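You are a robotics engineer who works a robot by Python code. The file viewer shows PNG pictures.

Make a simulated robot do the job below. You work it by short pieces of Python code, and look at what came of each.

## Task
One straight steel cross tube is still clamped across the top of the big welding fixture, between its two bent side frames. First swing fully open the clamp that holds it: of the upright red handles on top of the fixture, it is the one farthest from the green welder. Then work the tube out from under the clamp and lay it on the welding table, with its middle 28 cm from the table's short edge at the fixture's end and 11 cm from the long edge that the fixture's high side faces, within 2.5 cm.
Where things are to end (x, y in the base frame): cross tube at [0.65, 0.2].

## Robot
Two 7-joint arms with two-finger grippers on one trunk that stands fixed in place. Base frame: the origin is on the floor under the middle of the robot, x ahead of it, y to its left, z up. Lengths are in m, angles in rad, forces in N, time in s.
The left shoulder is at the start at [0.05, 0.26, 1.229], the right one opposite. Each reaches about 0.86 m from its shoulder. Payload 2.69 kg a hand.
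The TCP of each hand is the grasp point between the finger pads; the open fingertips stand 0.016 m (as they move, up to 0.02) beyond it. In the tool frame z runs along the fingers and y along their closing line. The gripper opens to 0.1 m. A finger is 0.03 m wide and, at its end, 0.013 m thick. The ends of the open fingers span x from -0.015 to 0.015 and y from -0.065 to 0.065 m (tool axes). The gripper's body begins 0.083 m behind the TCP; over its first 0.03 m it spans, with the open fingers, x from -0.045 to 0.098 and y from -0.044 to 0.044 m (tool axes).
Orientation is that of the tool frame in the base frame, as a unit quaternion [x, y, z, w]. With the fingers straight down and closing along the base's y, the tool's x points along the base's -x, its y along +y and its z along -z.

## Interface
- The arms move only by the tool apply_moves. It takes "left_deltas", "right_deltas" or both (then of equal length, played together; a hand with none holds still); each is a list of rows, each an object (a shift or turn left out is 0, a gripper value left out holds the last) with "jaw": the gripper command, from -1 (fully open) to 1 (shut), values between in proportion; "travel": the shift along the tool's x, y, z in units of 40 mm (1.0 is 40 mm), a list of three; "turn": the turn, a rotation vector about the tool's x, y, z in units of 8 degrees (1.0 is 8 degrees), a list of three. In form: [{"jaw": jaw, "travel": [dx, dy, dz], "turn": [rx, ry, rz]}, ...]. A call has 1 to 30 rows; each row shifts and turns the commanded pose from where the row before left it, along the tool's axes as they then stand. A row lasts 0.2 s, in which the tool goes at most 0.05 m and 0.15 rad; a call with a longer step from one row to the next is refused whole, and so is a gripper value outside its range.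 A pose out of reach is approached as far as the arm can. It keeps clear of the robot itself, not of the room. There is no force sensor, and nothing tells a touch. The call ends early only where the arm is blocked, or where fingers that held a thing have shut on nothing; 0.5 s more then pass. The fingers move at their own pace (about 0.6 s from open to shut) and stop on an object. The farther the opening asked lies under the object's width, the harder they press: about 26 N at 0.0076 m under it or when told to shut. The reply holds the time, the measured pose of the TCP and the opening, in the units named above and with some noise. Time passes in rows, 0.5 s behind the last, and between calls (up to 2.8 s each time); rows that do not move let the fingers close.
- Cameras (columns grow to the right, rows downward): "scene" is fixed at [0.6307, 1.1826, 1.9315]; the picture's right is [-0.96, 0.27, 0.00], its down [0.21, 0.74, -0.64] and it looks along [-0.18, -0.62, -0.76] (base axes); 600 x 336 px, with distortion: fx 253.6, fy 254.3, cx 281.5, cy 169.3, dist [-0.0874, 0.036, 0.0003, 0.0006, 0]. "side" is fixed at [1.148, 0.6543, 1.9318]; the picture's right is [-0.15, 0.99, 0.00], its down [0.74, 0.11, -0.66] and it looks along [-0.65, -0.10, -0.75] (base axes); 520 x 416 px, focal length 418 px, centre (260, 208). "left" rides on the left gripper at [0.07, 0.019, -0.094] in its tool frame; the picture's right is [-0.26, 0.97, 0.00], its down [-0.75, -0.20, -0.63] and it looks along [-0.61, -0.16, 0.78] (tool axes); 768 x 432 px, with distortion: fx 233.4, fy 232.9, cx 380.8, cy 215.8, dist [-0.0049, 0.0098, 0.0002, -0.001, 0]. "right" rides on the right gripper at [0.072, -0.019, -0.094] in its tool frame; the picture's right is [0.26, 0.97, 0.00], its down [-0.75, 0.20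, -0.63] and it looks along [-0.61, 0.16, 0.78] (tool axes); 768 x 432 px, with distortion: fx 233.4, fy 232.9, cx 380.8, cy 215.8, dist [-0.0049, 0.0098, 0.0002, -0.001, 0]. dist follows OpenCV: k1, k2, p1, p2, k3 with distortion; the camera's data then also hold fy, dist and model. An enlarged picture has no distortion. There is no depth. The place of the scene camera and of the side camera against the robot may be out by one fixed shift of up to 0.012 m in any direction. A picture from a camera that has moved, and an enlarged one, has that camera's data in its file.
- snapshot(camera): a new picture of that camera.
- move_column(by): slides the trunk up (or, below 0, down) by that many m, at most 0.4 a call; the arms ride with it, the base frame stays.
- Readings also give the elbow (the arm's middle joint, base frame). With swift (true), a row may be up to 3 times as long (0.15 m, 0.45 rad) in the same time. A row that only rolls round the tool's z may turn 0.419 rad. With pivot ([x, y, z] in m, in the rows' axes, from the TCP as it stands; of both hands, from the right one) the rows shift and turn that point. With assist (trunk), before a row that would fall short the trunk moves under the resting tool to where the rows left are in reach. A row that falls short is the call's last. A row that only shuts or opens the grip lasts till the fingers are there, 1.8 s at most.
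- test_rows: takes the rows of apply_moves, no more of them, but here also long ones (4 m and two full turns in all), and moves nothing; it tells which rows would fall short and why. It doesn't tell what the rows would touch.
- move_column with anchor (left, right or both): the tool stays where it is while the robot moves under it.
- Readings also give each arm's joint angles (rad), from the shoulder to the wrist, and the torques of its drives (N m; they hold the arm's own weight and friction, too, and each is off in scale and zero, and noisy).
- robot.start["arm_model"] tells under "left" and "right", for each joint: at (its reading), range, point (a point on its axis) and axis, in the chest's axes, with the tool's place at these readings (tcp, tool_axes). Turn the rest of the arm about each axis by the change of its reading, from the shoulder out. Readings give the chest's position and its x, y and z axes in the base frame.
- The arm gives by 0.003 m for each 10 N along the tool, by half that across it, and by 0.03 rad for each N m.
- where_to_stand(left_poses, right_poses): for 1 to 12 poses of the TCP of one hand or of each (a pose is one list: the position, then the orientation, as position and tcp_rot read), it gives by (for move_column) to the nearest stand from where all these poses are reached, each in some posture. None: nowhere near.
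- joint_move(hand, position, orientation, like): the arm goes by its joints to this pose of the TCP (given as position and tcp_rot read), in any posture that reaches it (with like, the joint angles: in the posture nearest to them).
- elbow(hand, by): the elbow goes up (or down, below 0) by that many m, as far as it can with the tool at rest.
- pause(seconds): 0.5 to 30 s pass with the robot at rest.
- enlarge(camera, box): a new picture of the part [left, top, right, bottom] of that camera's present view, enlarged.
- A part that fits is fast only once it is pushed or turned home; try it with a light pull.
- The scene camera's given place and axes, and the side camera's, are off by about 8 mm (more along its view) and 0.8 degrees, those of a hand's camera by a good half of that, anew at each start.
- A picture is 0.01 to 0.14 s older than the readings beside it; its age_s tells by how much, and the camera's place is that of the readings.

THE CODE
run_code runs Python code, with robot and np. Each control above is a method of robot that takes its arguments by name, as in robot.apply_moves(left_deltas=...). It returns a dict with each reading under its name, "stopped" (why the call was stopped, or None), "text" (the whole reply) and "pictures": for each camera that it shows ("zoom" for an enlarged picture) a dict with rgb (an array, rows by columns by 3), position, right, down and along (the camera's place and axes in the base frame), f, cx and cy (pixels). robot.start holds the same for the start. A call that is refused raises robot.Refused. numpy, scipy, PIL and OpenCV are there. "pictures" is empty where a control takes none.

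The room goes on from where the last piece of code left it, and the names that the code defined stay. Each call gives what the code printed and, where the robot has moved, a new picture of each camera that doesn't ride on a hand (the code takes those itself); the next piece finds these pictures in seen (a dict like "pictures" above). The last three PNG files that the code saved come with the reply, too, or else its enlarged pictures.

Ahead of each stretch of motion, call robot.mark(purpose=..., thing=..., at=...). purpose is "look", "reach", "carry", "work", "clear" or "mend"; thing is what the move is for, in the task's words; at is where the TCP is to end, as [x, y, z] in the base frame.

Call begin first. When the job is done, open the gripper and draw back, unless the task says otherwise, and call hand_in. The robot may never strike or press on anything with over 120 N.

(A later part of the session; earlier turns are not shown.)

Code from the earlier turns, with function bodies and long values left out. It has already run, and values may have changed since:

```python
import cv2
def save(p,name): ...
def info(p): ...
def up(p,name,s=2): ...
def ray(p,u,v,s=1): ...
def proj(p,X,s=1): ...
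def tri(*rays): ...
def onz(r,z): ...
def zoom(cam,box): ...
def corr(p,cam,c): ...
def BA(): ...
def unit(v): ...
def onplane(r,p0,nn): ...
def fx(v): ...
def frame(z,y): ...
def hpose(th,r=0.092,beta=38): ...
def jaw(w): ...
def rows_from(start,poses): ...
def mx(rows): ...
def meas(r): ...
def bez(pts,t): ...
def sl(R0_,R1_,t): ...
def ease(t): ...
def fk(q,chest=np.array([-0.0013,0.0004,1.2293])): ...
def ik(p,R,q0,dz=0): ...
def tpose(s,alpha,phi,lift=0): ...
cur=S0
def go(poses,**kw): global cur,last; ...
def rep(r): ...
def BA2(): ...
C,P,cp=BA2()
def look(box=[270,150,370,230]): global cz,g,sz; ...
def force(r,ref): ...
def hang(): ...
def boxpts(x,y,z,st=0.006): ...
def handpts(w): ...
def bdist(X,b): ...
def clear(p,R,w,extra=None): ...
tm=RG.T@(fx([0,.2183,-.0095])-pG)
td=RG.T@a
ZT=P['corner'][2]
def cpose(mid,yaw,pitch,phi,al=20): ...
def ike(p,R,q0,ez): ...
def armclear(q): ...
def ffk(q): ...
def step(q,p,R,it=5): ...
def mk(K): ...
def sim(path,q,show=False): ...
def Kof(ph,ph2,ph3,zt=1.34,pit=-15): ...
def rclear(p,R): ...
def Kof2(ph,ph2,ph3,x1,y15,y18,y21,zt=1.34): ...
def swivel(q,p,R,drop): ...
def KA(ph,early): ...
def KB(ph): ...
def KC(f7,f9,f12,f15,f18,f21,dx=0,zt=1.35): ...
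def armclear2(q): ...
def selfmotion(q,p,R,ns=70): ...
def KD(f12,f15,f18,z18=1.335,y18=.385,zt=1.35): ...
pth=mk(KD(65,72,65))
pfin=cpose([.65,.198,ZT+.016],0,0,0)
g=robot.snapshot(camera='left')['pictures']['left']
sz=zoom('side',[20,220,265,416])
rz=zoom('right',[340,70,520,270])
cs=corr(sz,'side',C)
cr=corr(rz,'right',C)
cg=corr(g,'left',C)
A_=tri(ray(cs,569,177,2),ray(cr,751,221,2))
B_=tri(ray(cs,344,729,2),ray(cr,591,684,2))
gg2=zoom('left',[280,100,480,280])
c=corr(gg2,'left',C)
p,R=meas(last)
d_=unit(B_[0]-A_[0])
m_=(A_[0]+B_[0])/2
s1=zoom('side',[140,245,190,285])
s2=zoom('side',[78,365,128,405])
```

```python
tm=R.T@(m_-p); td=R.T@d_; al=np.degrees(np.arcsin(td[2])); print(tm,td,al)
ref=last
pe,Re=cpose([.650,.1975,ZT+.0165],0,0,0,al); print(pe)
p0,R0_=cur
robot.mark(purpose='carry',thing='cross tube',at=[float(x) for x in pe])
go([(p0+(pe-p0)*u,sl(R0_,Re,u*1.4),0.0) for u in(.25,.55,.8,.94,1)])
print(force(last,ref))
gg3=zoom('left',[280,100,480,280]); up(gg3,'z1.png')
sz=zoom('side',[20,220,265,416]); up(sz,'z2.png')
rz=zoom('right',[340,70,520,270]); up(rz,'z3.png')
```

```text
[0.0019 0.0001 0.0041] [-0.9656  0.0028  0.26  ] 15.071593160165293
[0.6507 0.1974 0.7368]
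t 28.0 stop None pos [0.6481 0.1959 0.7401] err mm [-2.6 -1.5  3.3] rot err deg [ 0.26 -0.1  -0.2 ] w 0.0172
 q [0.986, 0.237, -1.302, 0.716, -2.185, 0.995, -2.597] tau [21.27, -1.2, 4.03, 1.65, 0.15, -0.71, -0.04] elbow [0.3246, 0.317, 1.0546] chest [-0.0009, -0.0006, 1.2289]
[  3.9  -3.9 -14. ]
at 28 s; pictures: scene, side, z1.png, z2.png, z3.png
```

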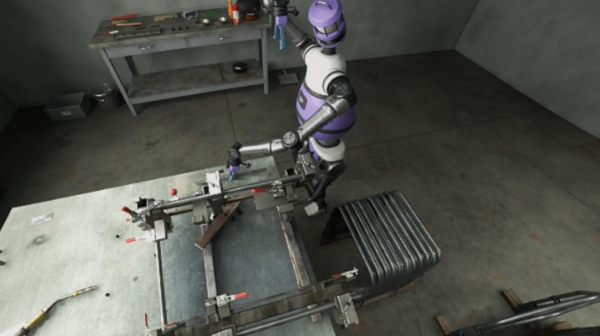

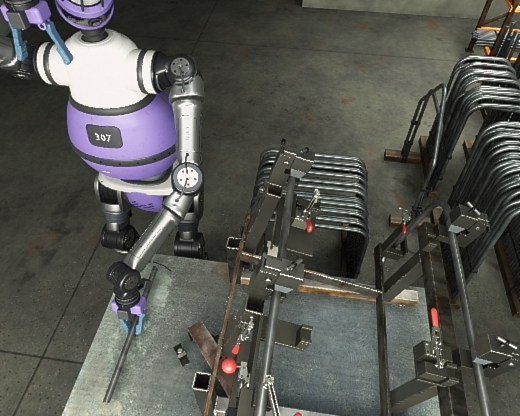

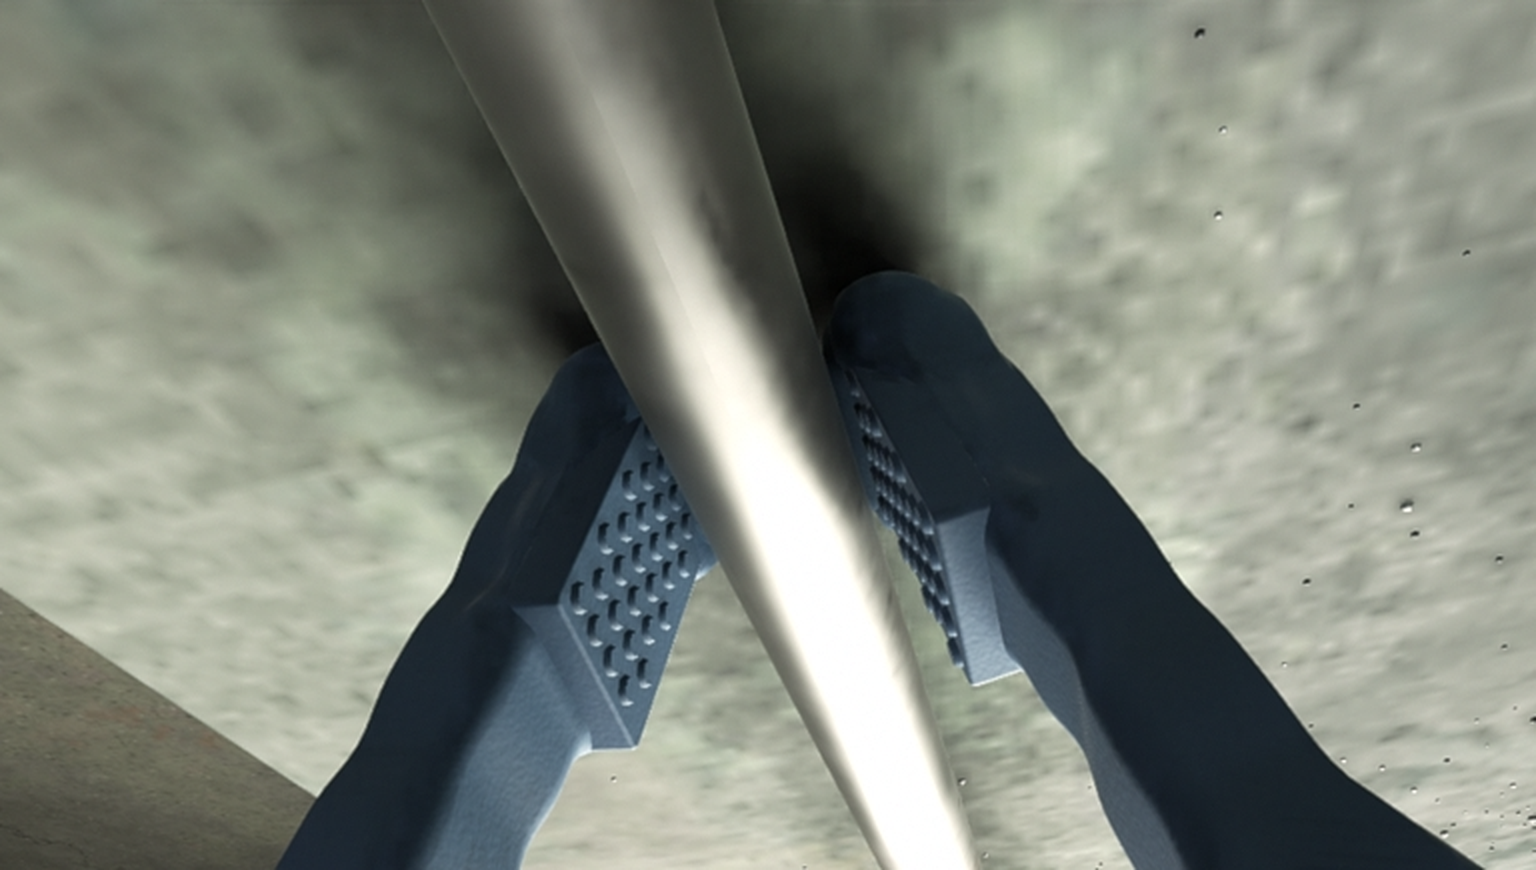

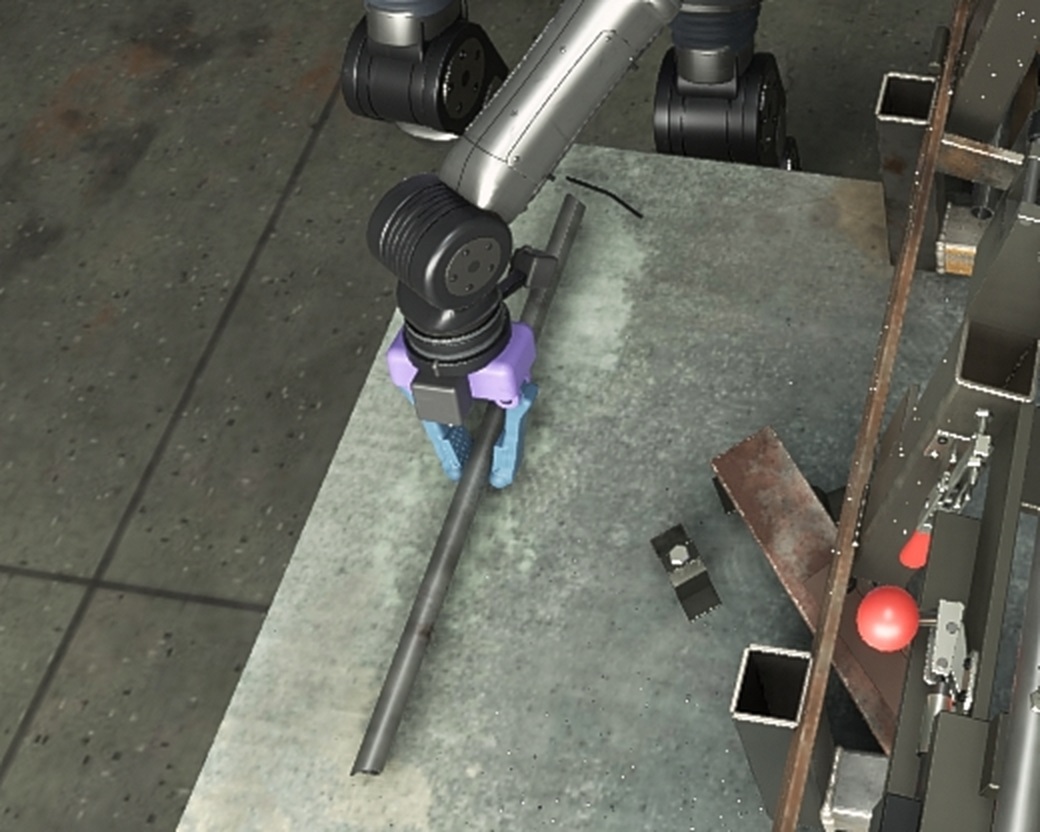

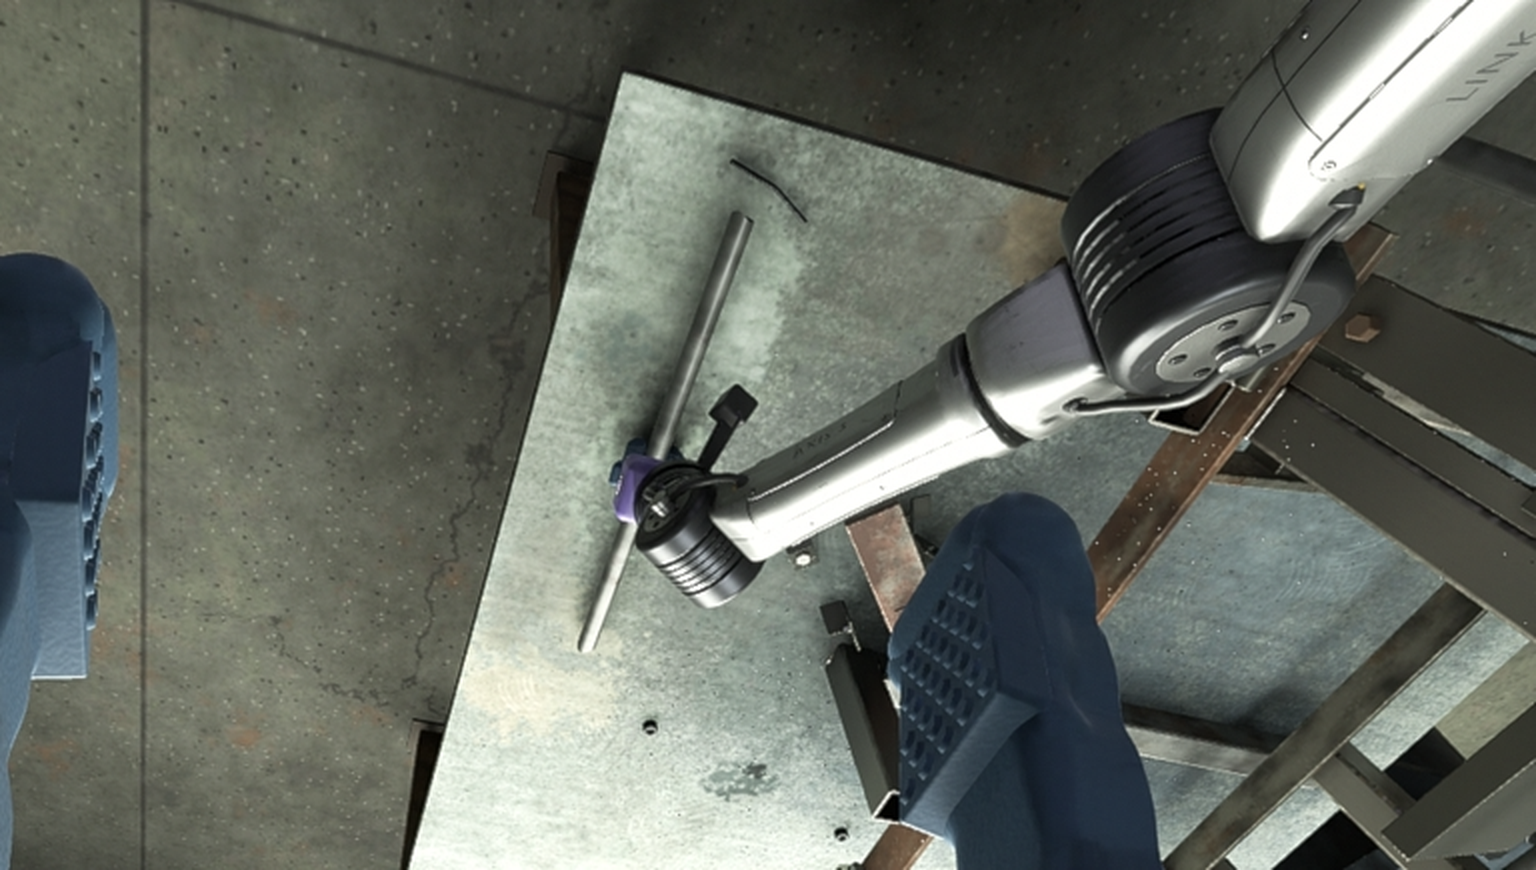

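```python
pr=pe+np.array([-0.001,0,0.004])
go([(pr,Re,0.017),(pr,Re,0.0205),(pr,Re,0.024),(pr,Re,0.024)])
print(force(last,ref))
gg3=zoom('left',[280,100,480,280]); up(gg3,'z1.png')
sz=zoom('side',[20,220,265,416]); up(sz,'z2.png')
rz=zoom('right',[340,70,520,270]); up(rz,'z3.png')
```

```text
t 29.1 stop None pos [0.6479 0.1978 0.7398] err mm [-1.8  0.4 -1. ] rot err deg [ 0.16 -0.22 -0.33] w 0.0239
 q [0.986, 0.246, -1.302, 0.73, -2.185, 0.997, -2.592] tau [21.96, 0.29, 4.37, 1.95, 0.04, 0.04, -0.02] elbow [0.3253, 0.3233, 1.0546] chest [-0.0001, -0.0001, 1.2297]
[-0.8 -1.8 -8.5]
at 29 s; pictures: scene, side, z1.png, z2.png, z3.png
```

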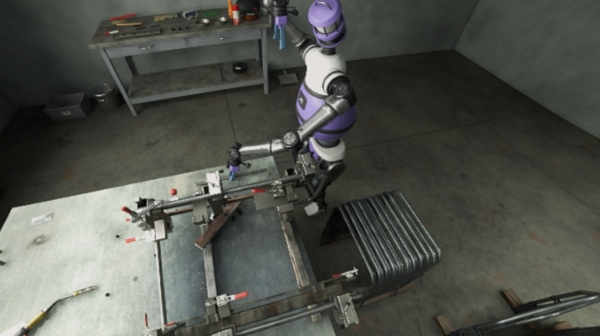

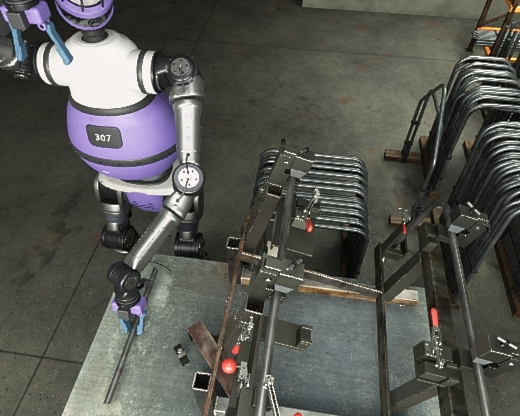

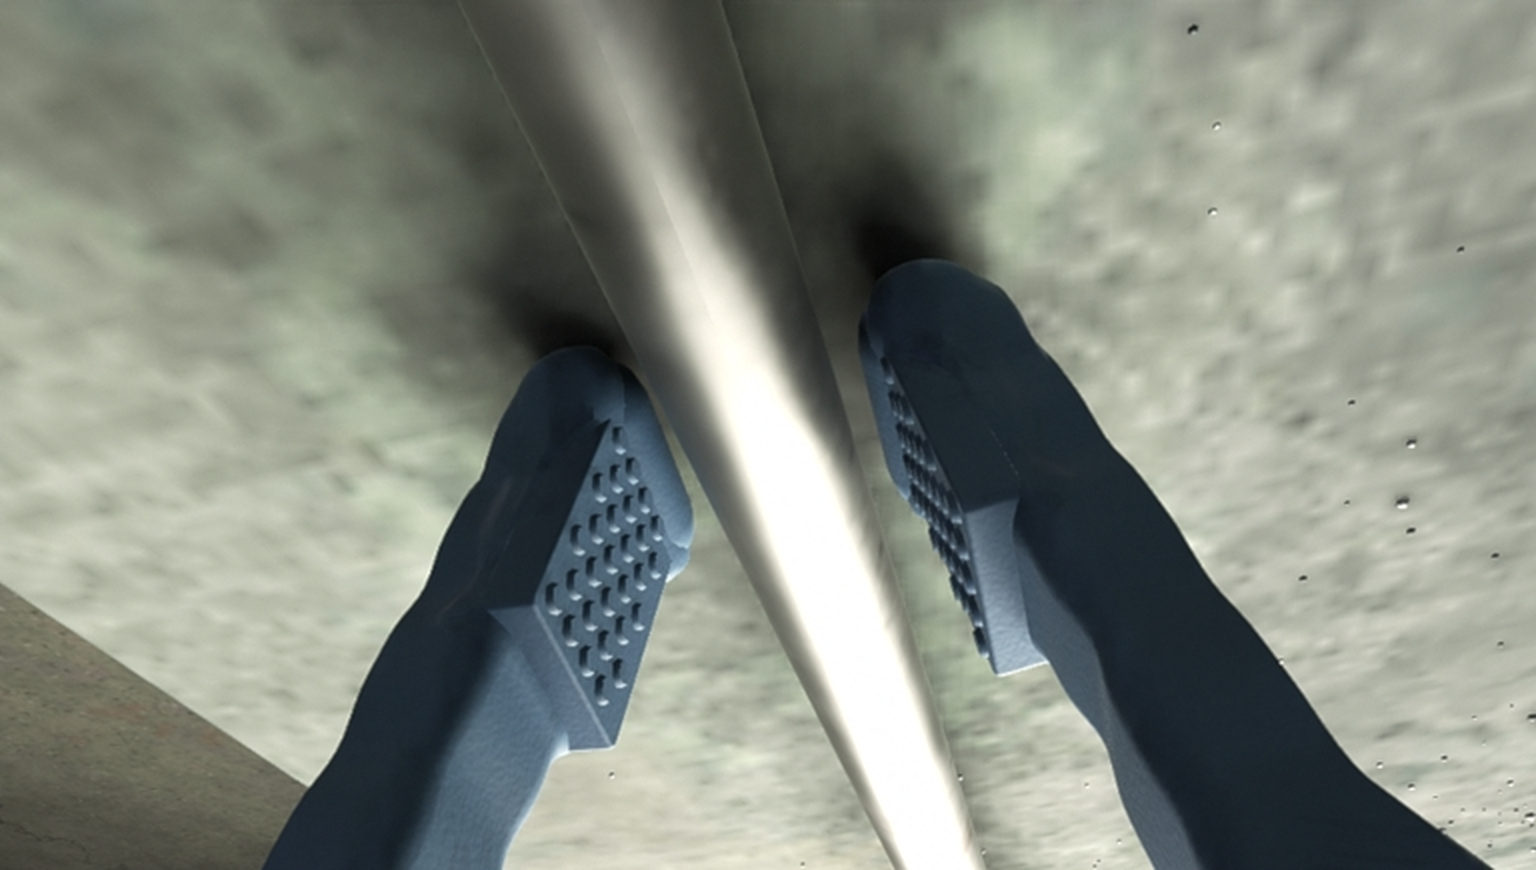

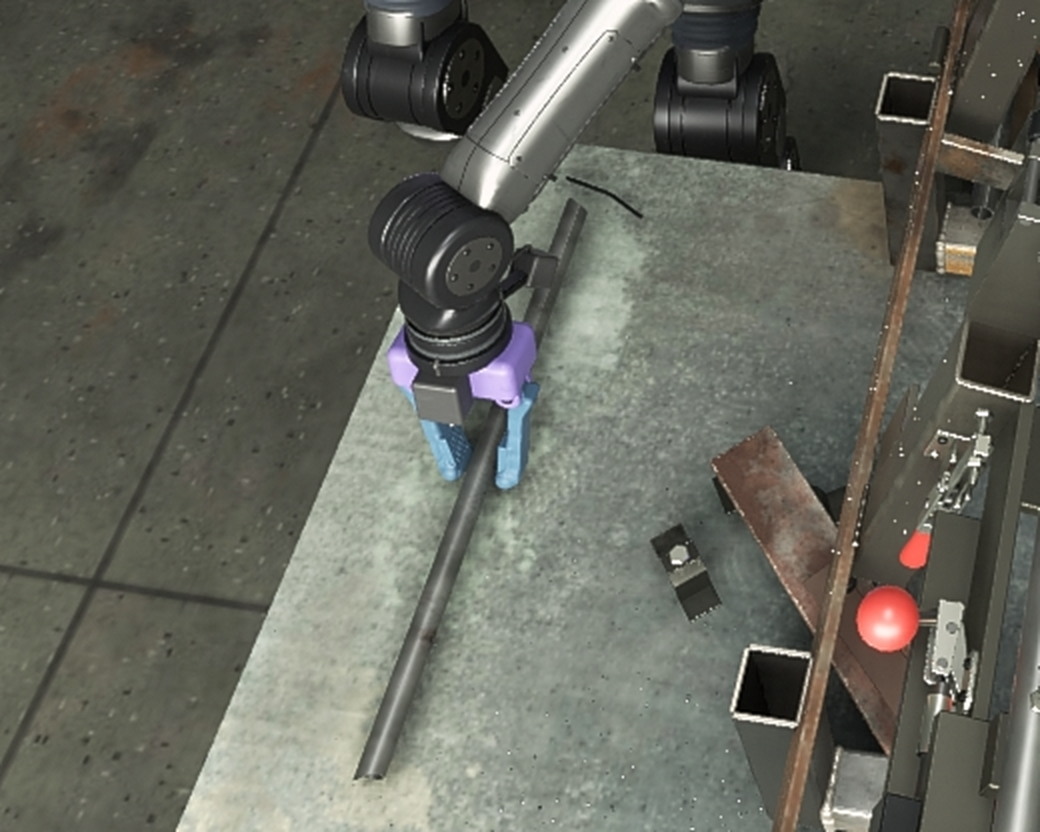

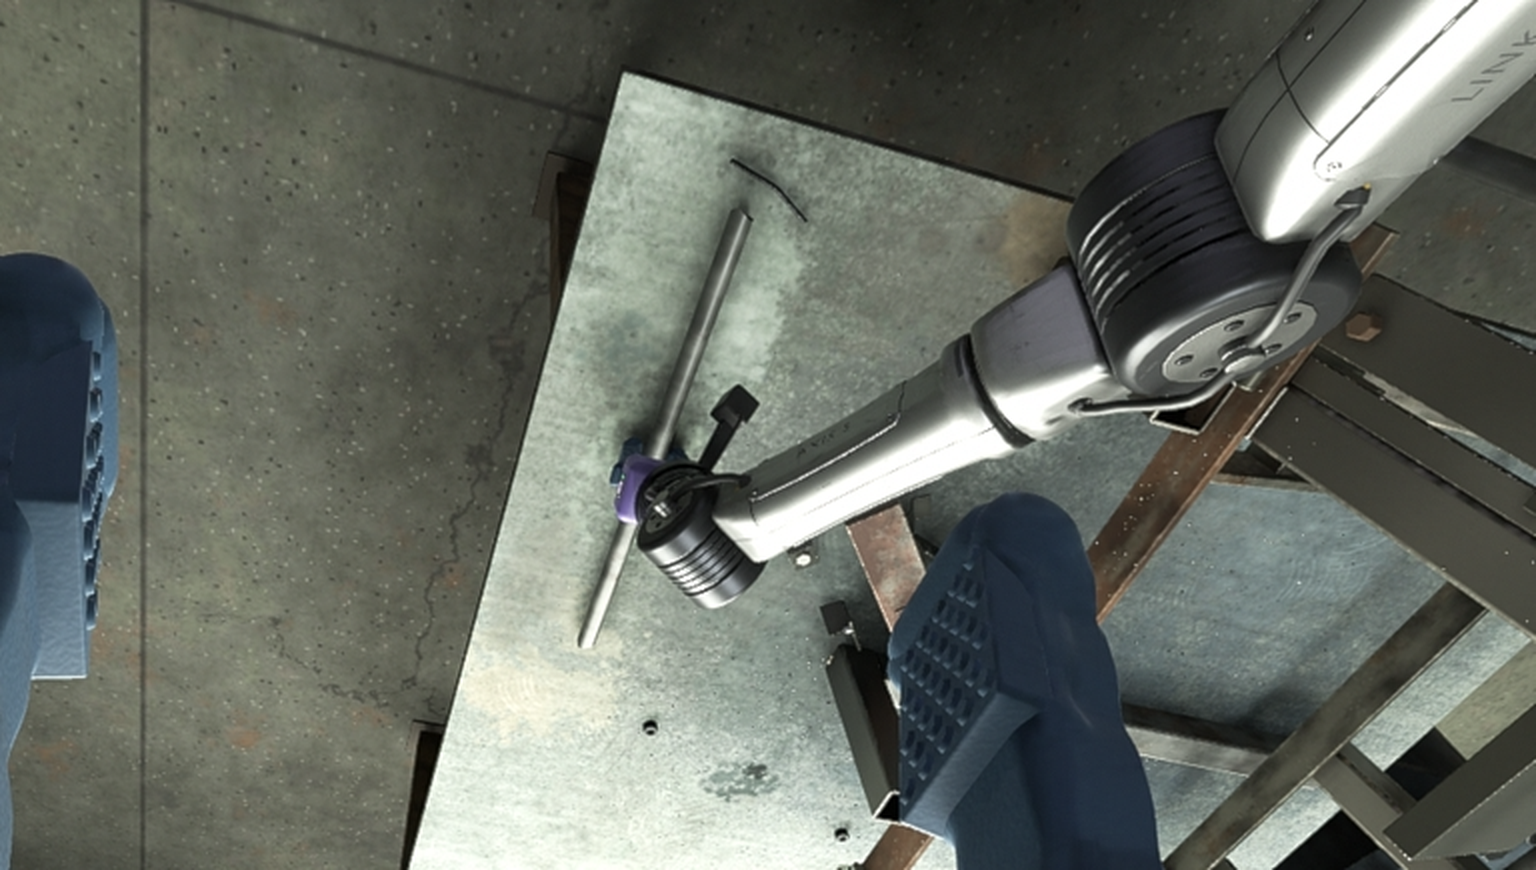

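```python
gg4=zoom('left',[280,100,480,280])
def bl(p): return cv2.GaussianBlur(p['rgb'].astype(np.float32).mean(2),(0,0),2)
df=np.abs(bl(gg4)-bl(gg3)); print('diff',df.mean(),df.max())
cs=corr(sz,'side',C); cr=corr(rz,'right',C)
A_=tri(ray(cs,578,206,2),ray(cr,741,214,2)); B_=tri(ray(cs,370,776,2),ray(cr,585,645,2)); print(A_,B_,(A_[0]+B_[0])/2)
assert df.max()<25
up_=[(pr+np.array([dx,0,dz]),Re,w) for dx,dz,w in[(0,.002,.04),(0,.012,.06),(0,.035,.08),(-.005,.07,.1),(-.012,.11,.1),(-.02,.15,.1),(-.025,.175,.1)]]
q=np.array(last['left_joint angles'])
for p,R,w in up_: q=step(q,p,R,12)[0]
print(armclear2(q)); assert armclear2(q).min()>0.1
robot.mark(purpose='clear',thing='cross tube',at=[float(x) for x in up_[-1][0]])
go(up_)
sz=zoom('side',[20,220,265,416]); up(sz,'z2.png')
rz=zoom('right',[340,70,520,270]); up(rz,'z3.png')
g=robot.snapshot(camera='left')['pictures']['left']; up(g,'z1.png')
```

```text
diff 6.899295 13.042389
(array([0.4354, 0.198 , 0.7276]), [0.0023, 0.0023]) (array([0.8648, 0.1977, 0.7313]), [0.0022, 0.0022]) [0.6501 0.1979 0.7294]
[0.1343 0.1343 0.1343 0.3316]
t 31.0 stop None pos [0.6244 0.1975 0.9149] err mm [-0.3  0.1 -0.9] rot err deg [ 0.16 -0.22 -0.33] w 0.0996
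 q [1.147, 0.503, -1.23, 1.323, -2.142, 1.401, -2.381] tau [24.8, 1.33, 8.36, 1.67, -0.16, -0.22, -0.1] elbow [0.3248, 0.4035, 1.1148] chest [0.0001, -0.0, 1.2298]
at 31 s; pictures: scene, side, z2.png, z3.png, z1.png
```

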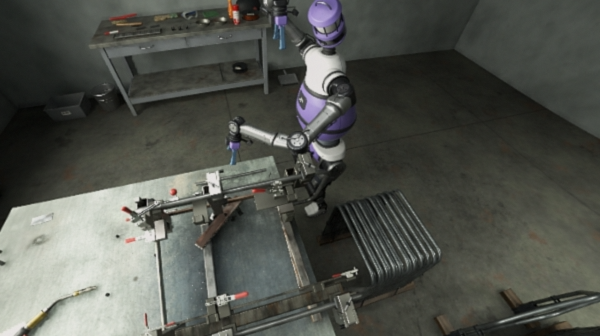

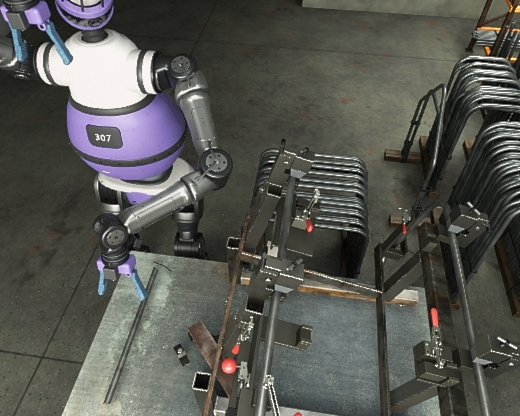

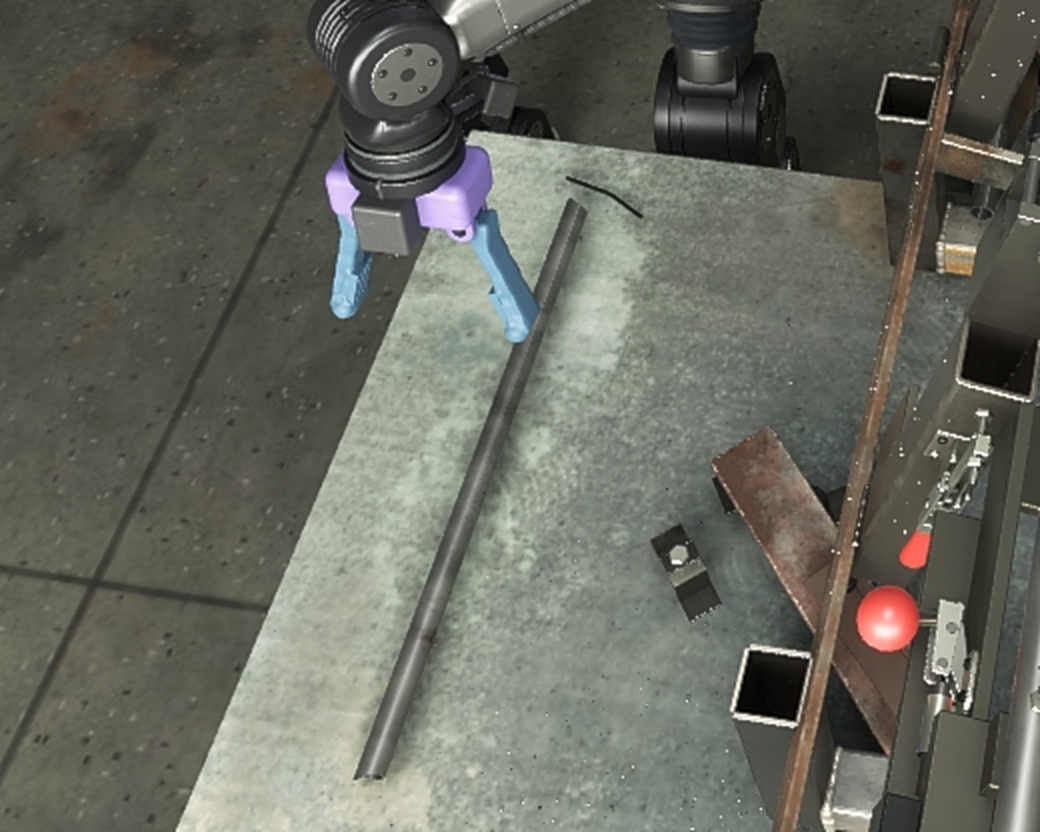

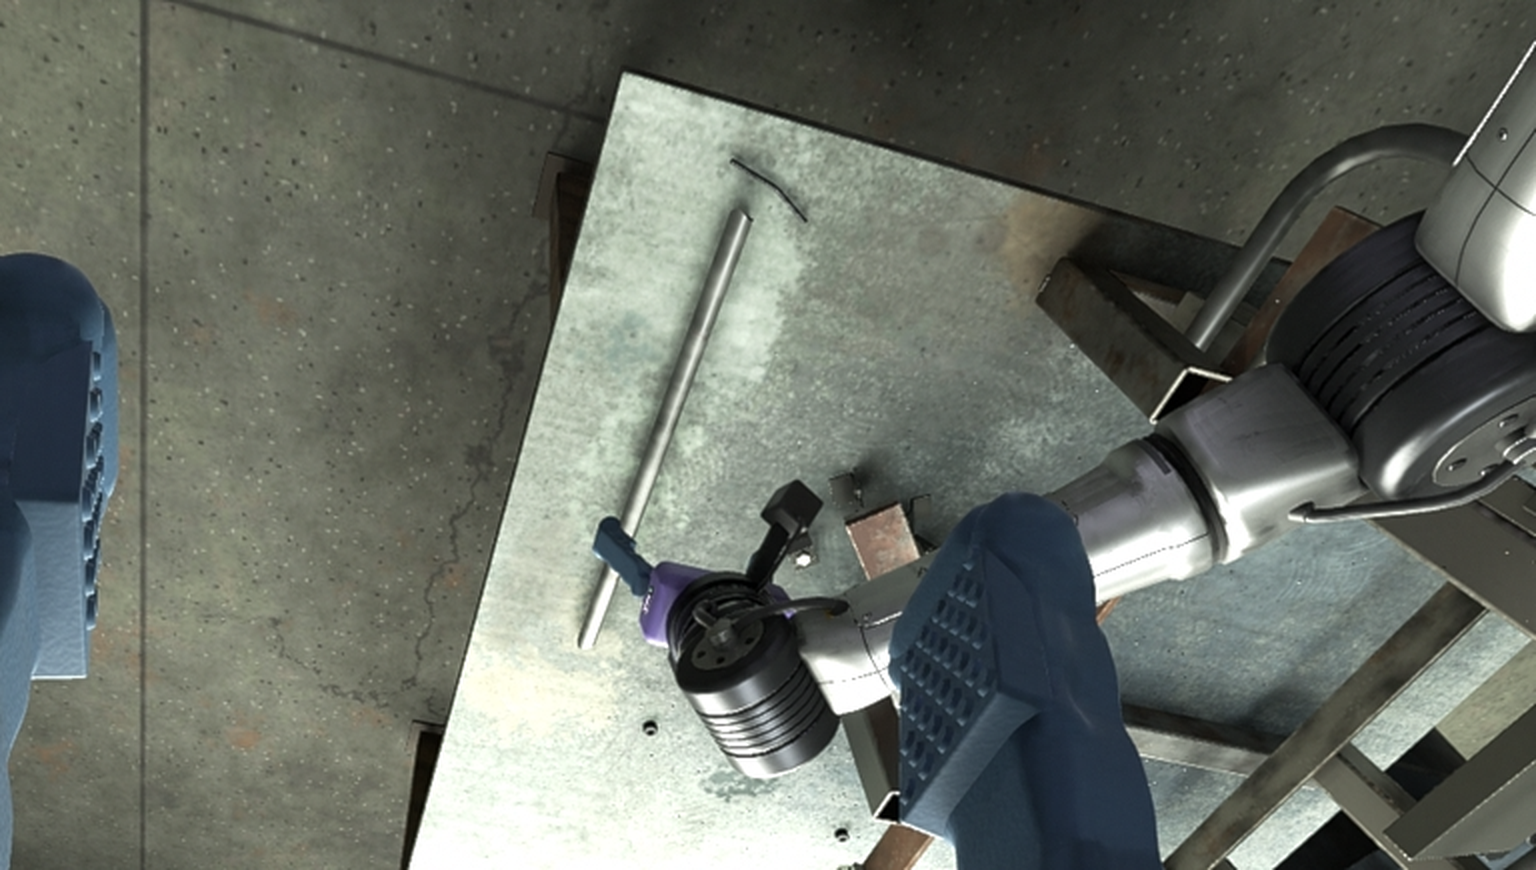

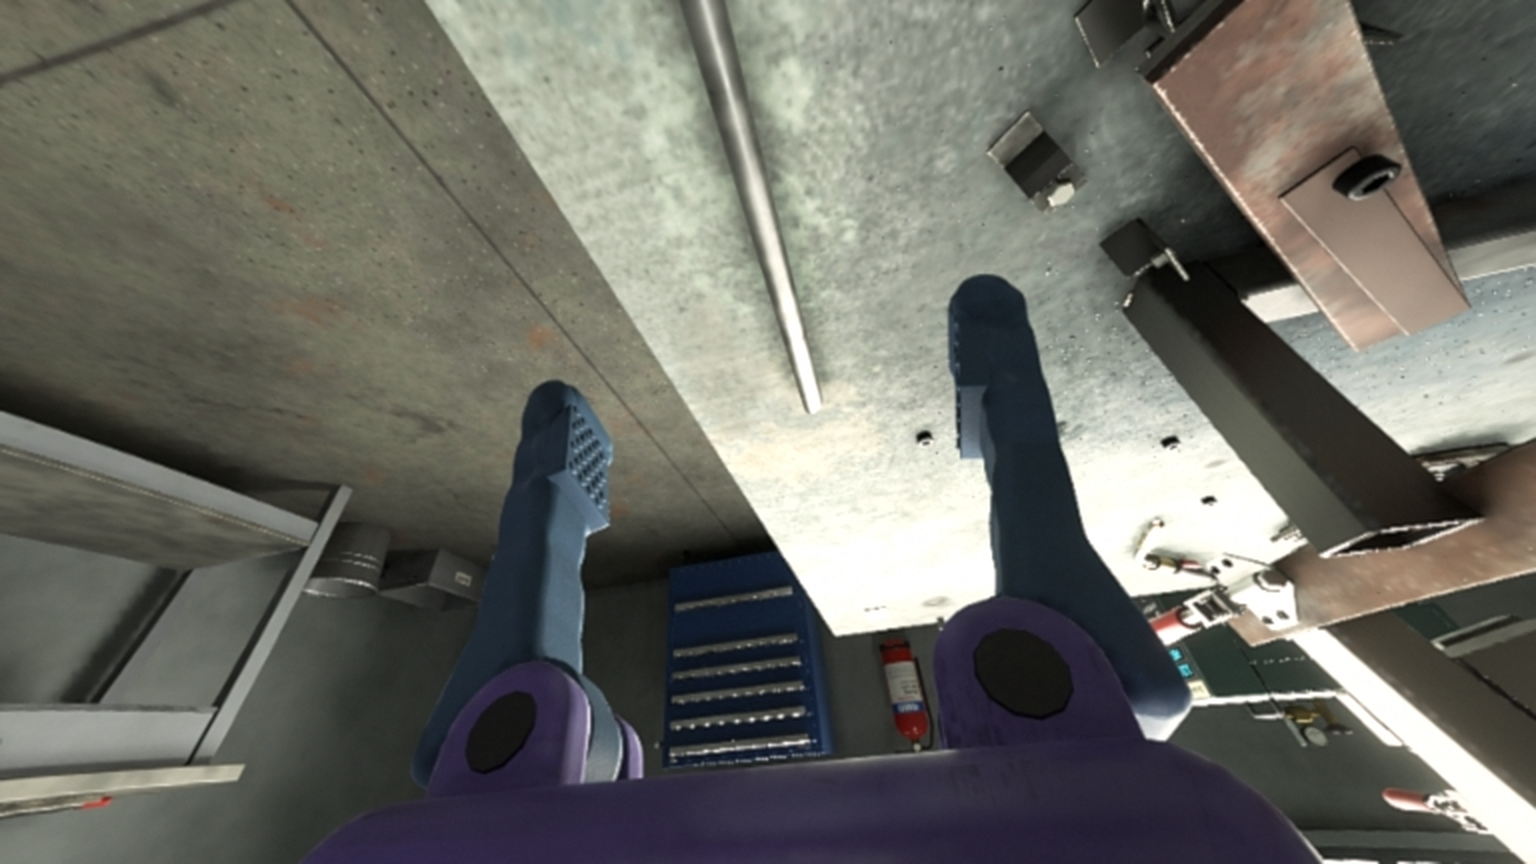

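```python
cs=corr(sz,'side',C)
mid=(onz(ray(cs,578,206,2),ZT+.0095)+onz(ray(cs,370,776,2),ZT+.0095))/2
print('mid',mid,'from edges',mid[:2]-P['corner'][:2],'handle angle',hang())
up(zoom('side',[200,120,520,416]),'z1.png'); up(zoom('scene',[180,140,400,336]),'z2.png')
```

```text
mid [0.6475 0.1982 0.7254] from edges [0.2772 0.1116] handle angle 61.707044722593096
at 31 s; pictures: z1.png, z2.png
```

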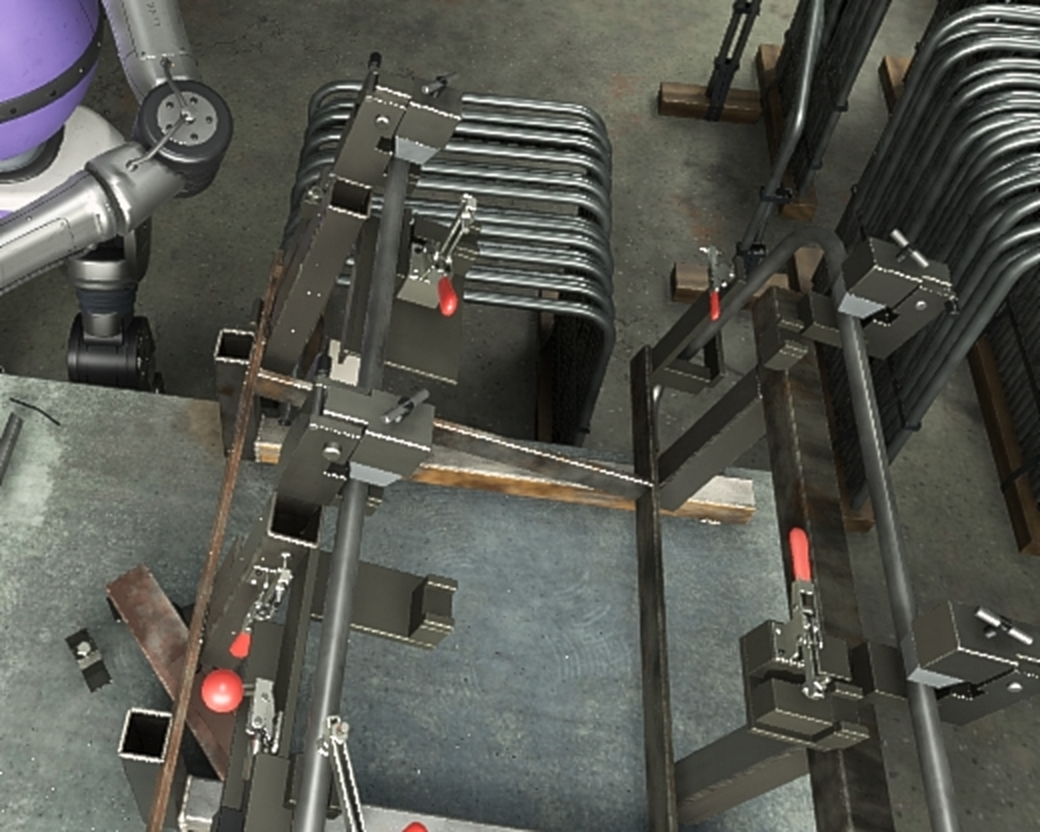

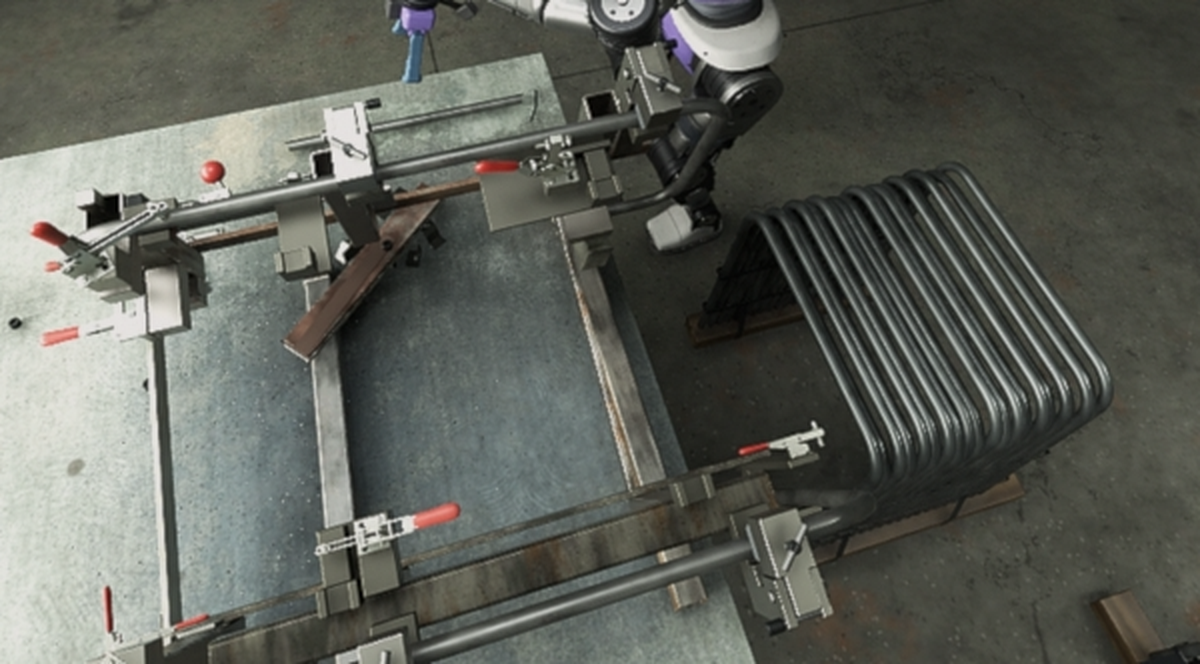

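Request:
hand_in()

```text
Handed in.
```

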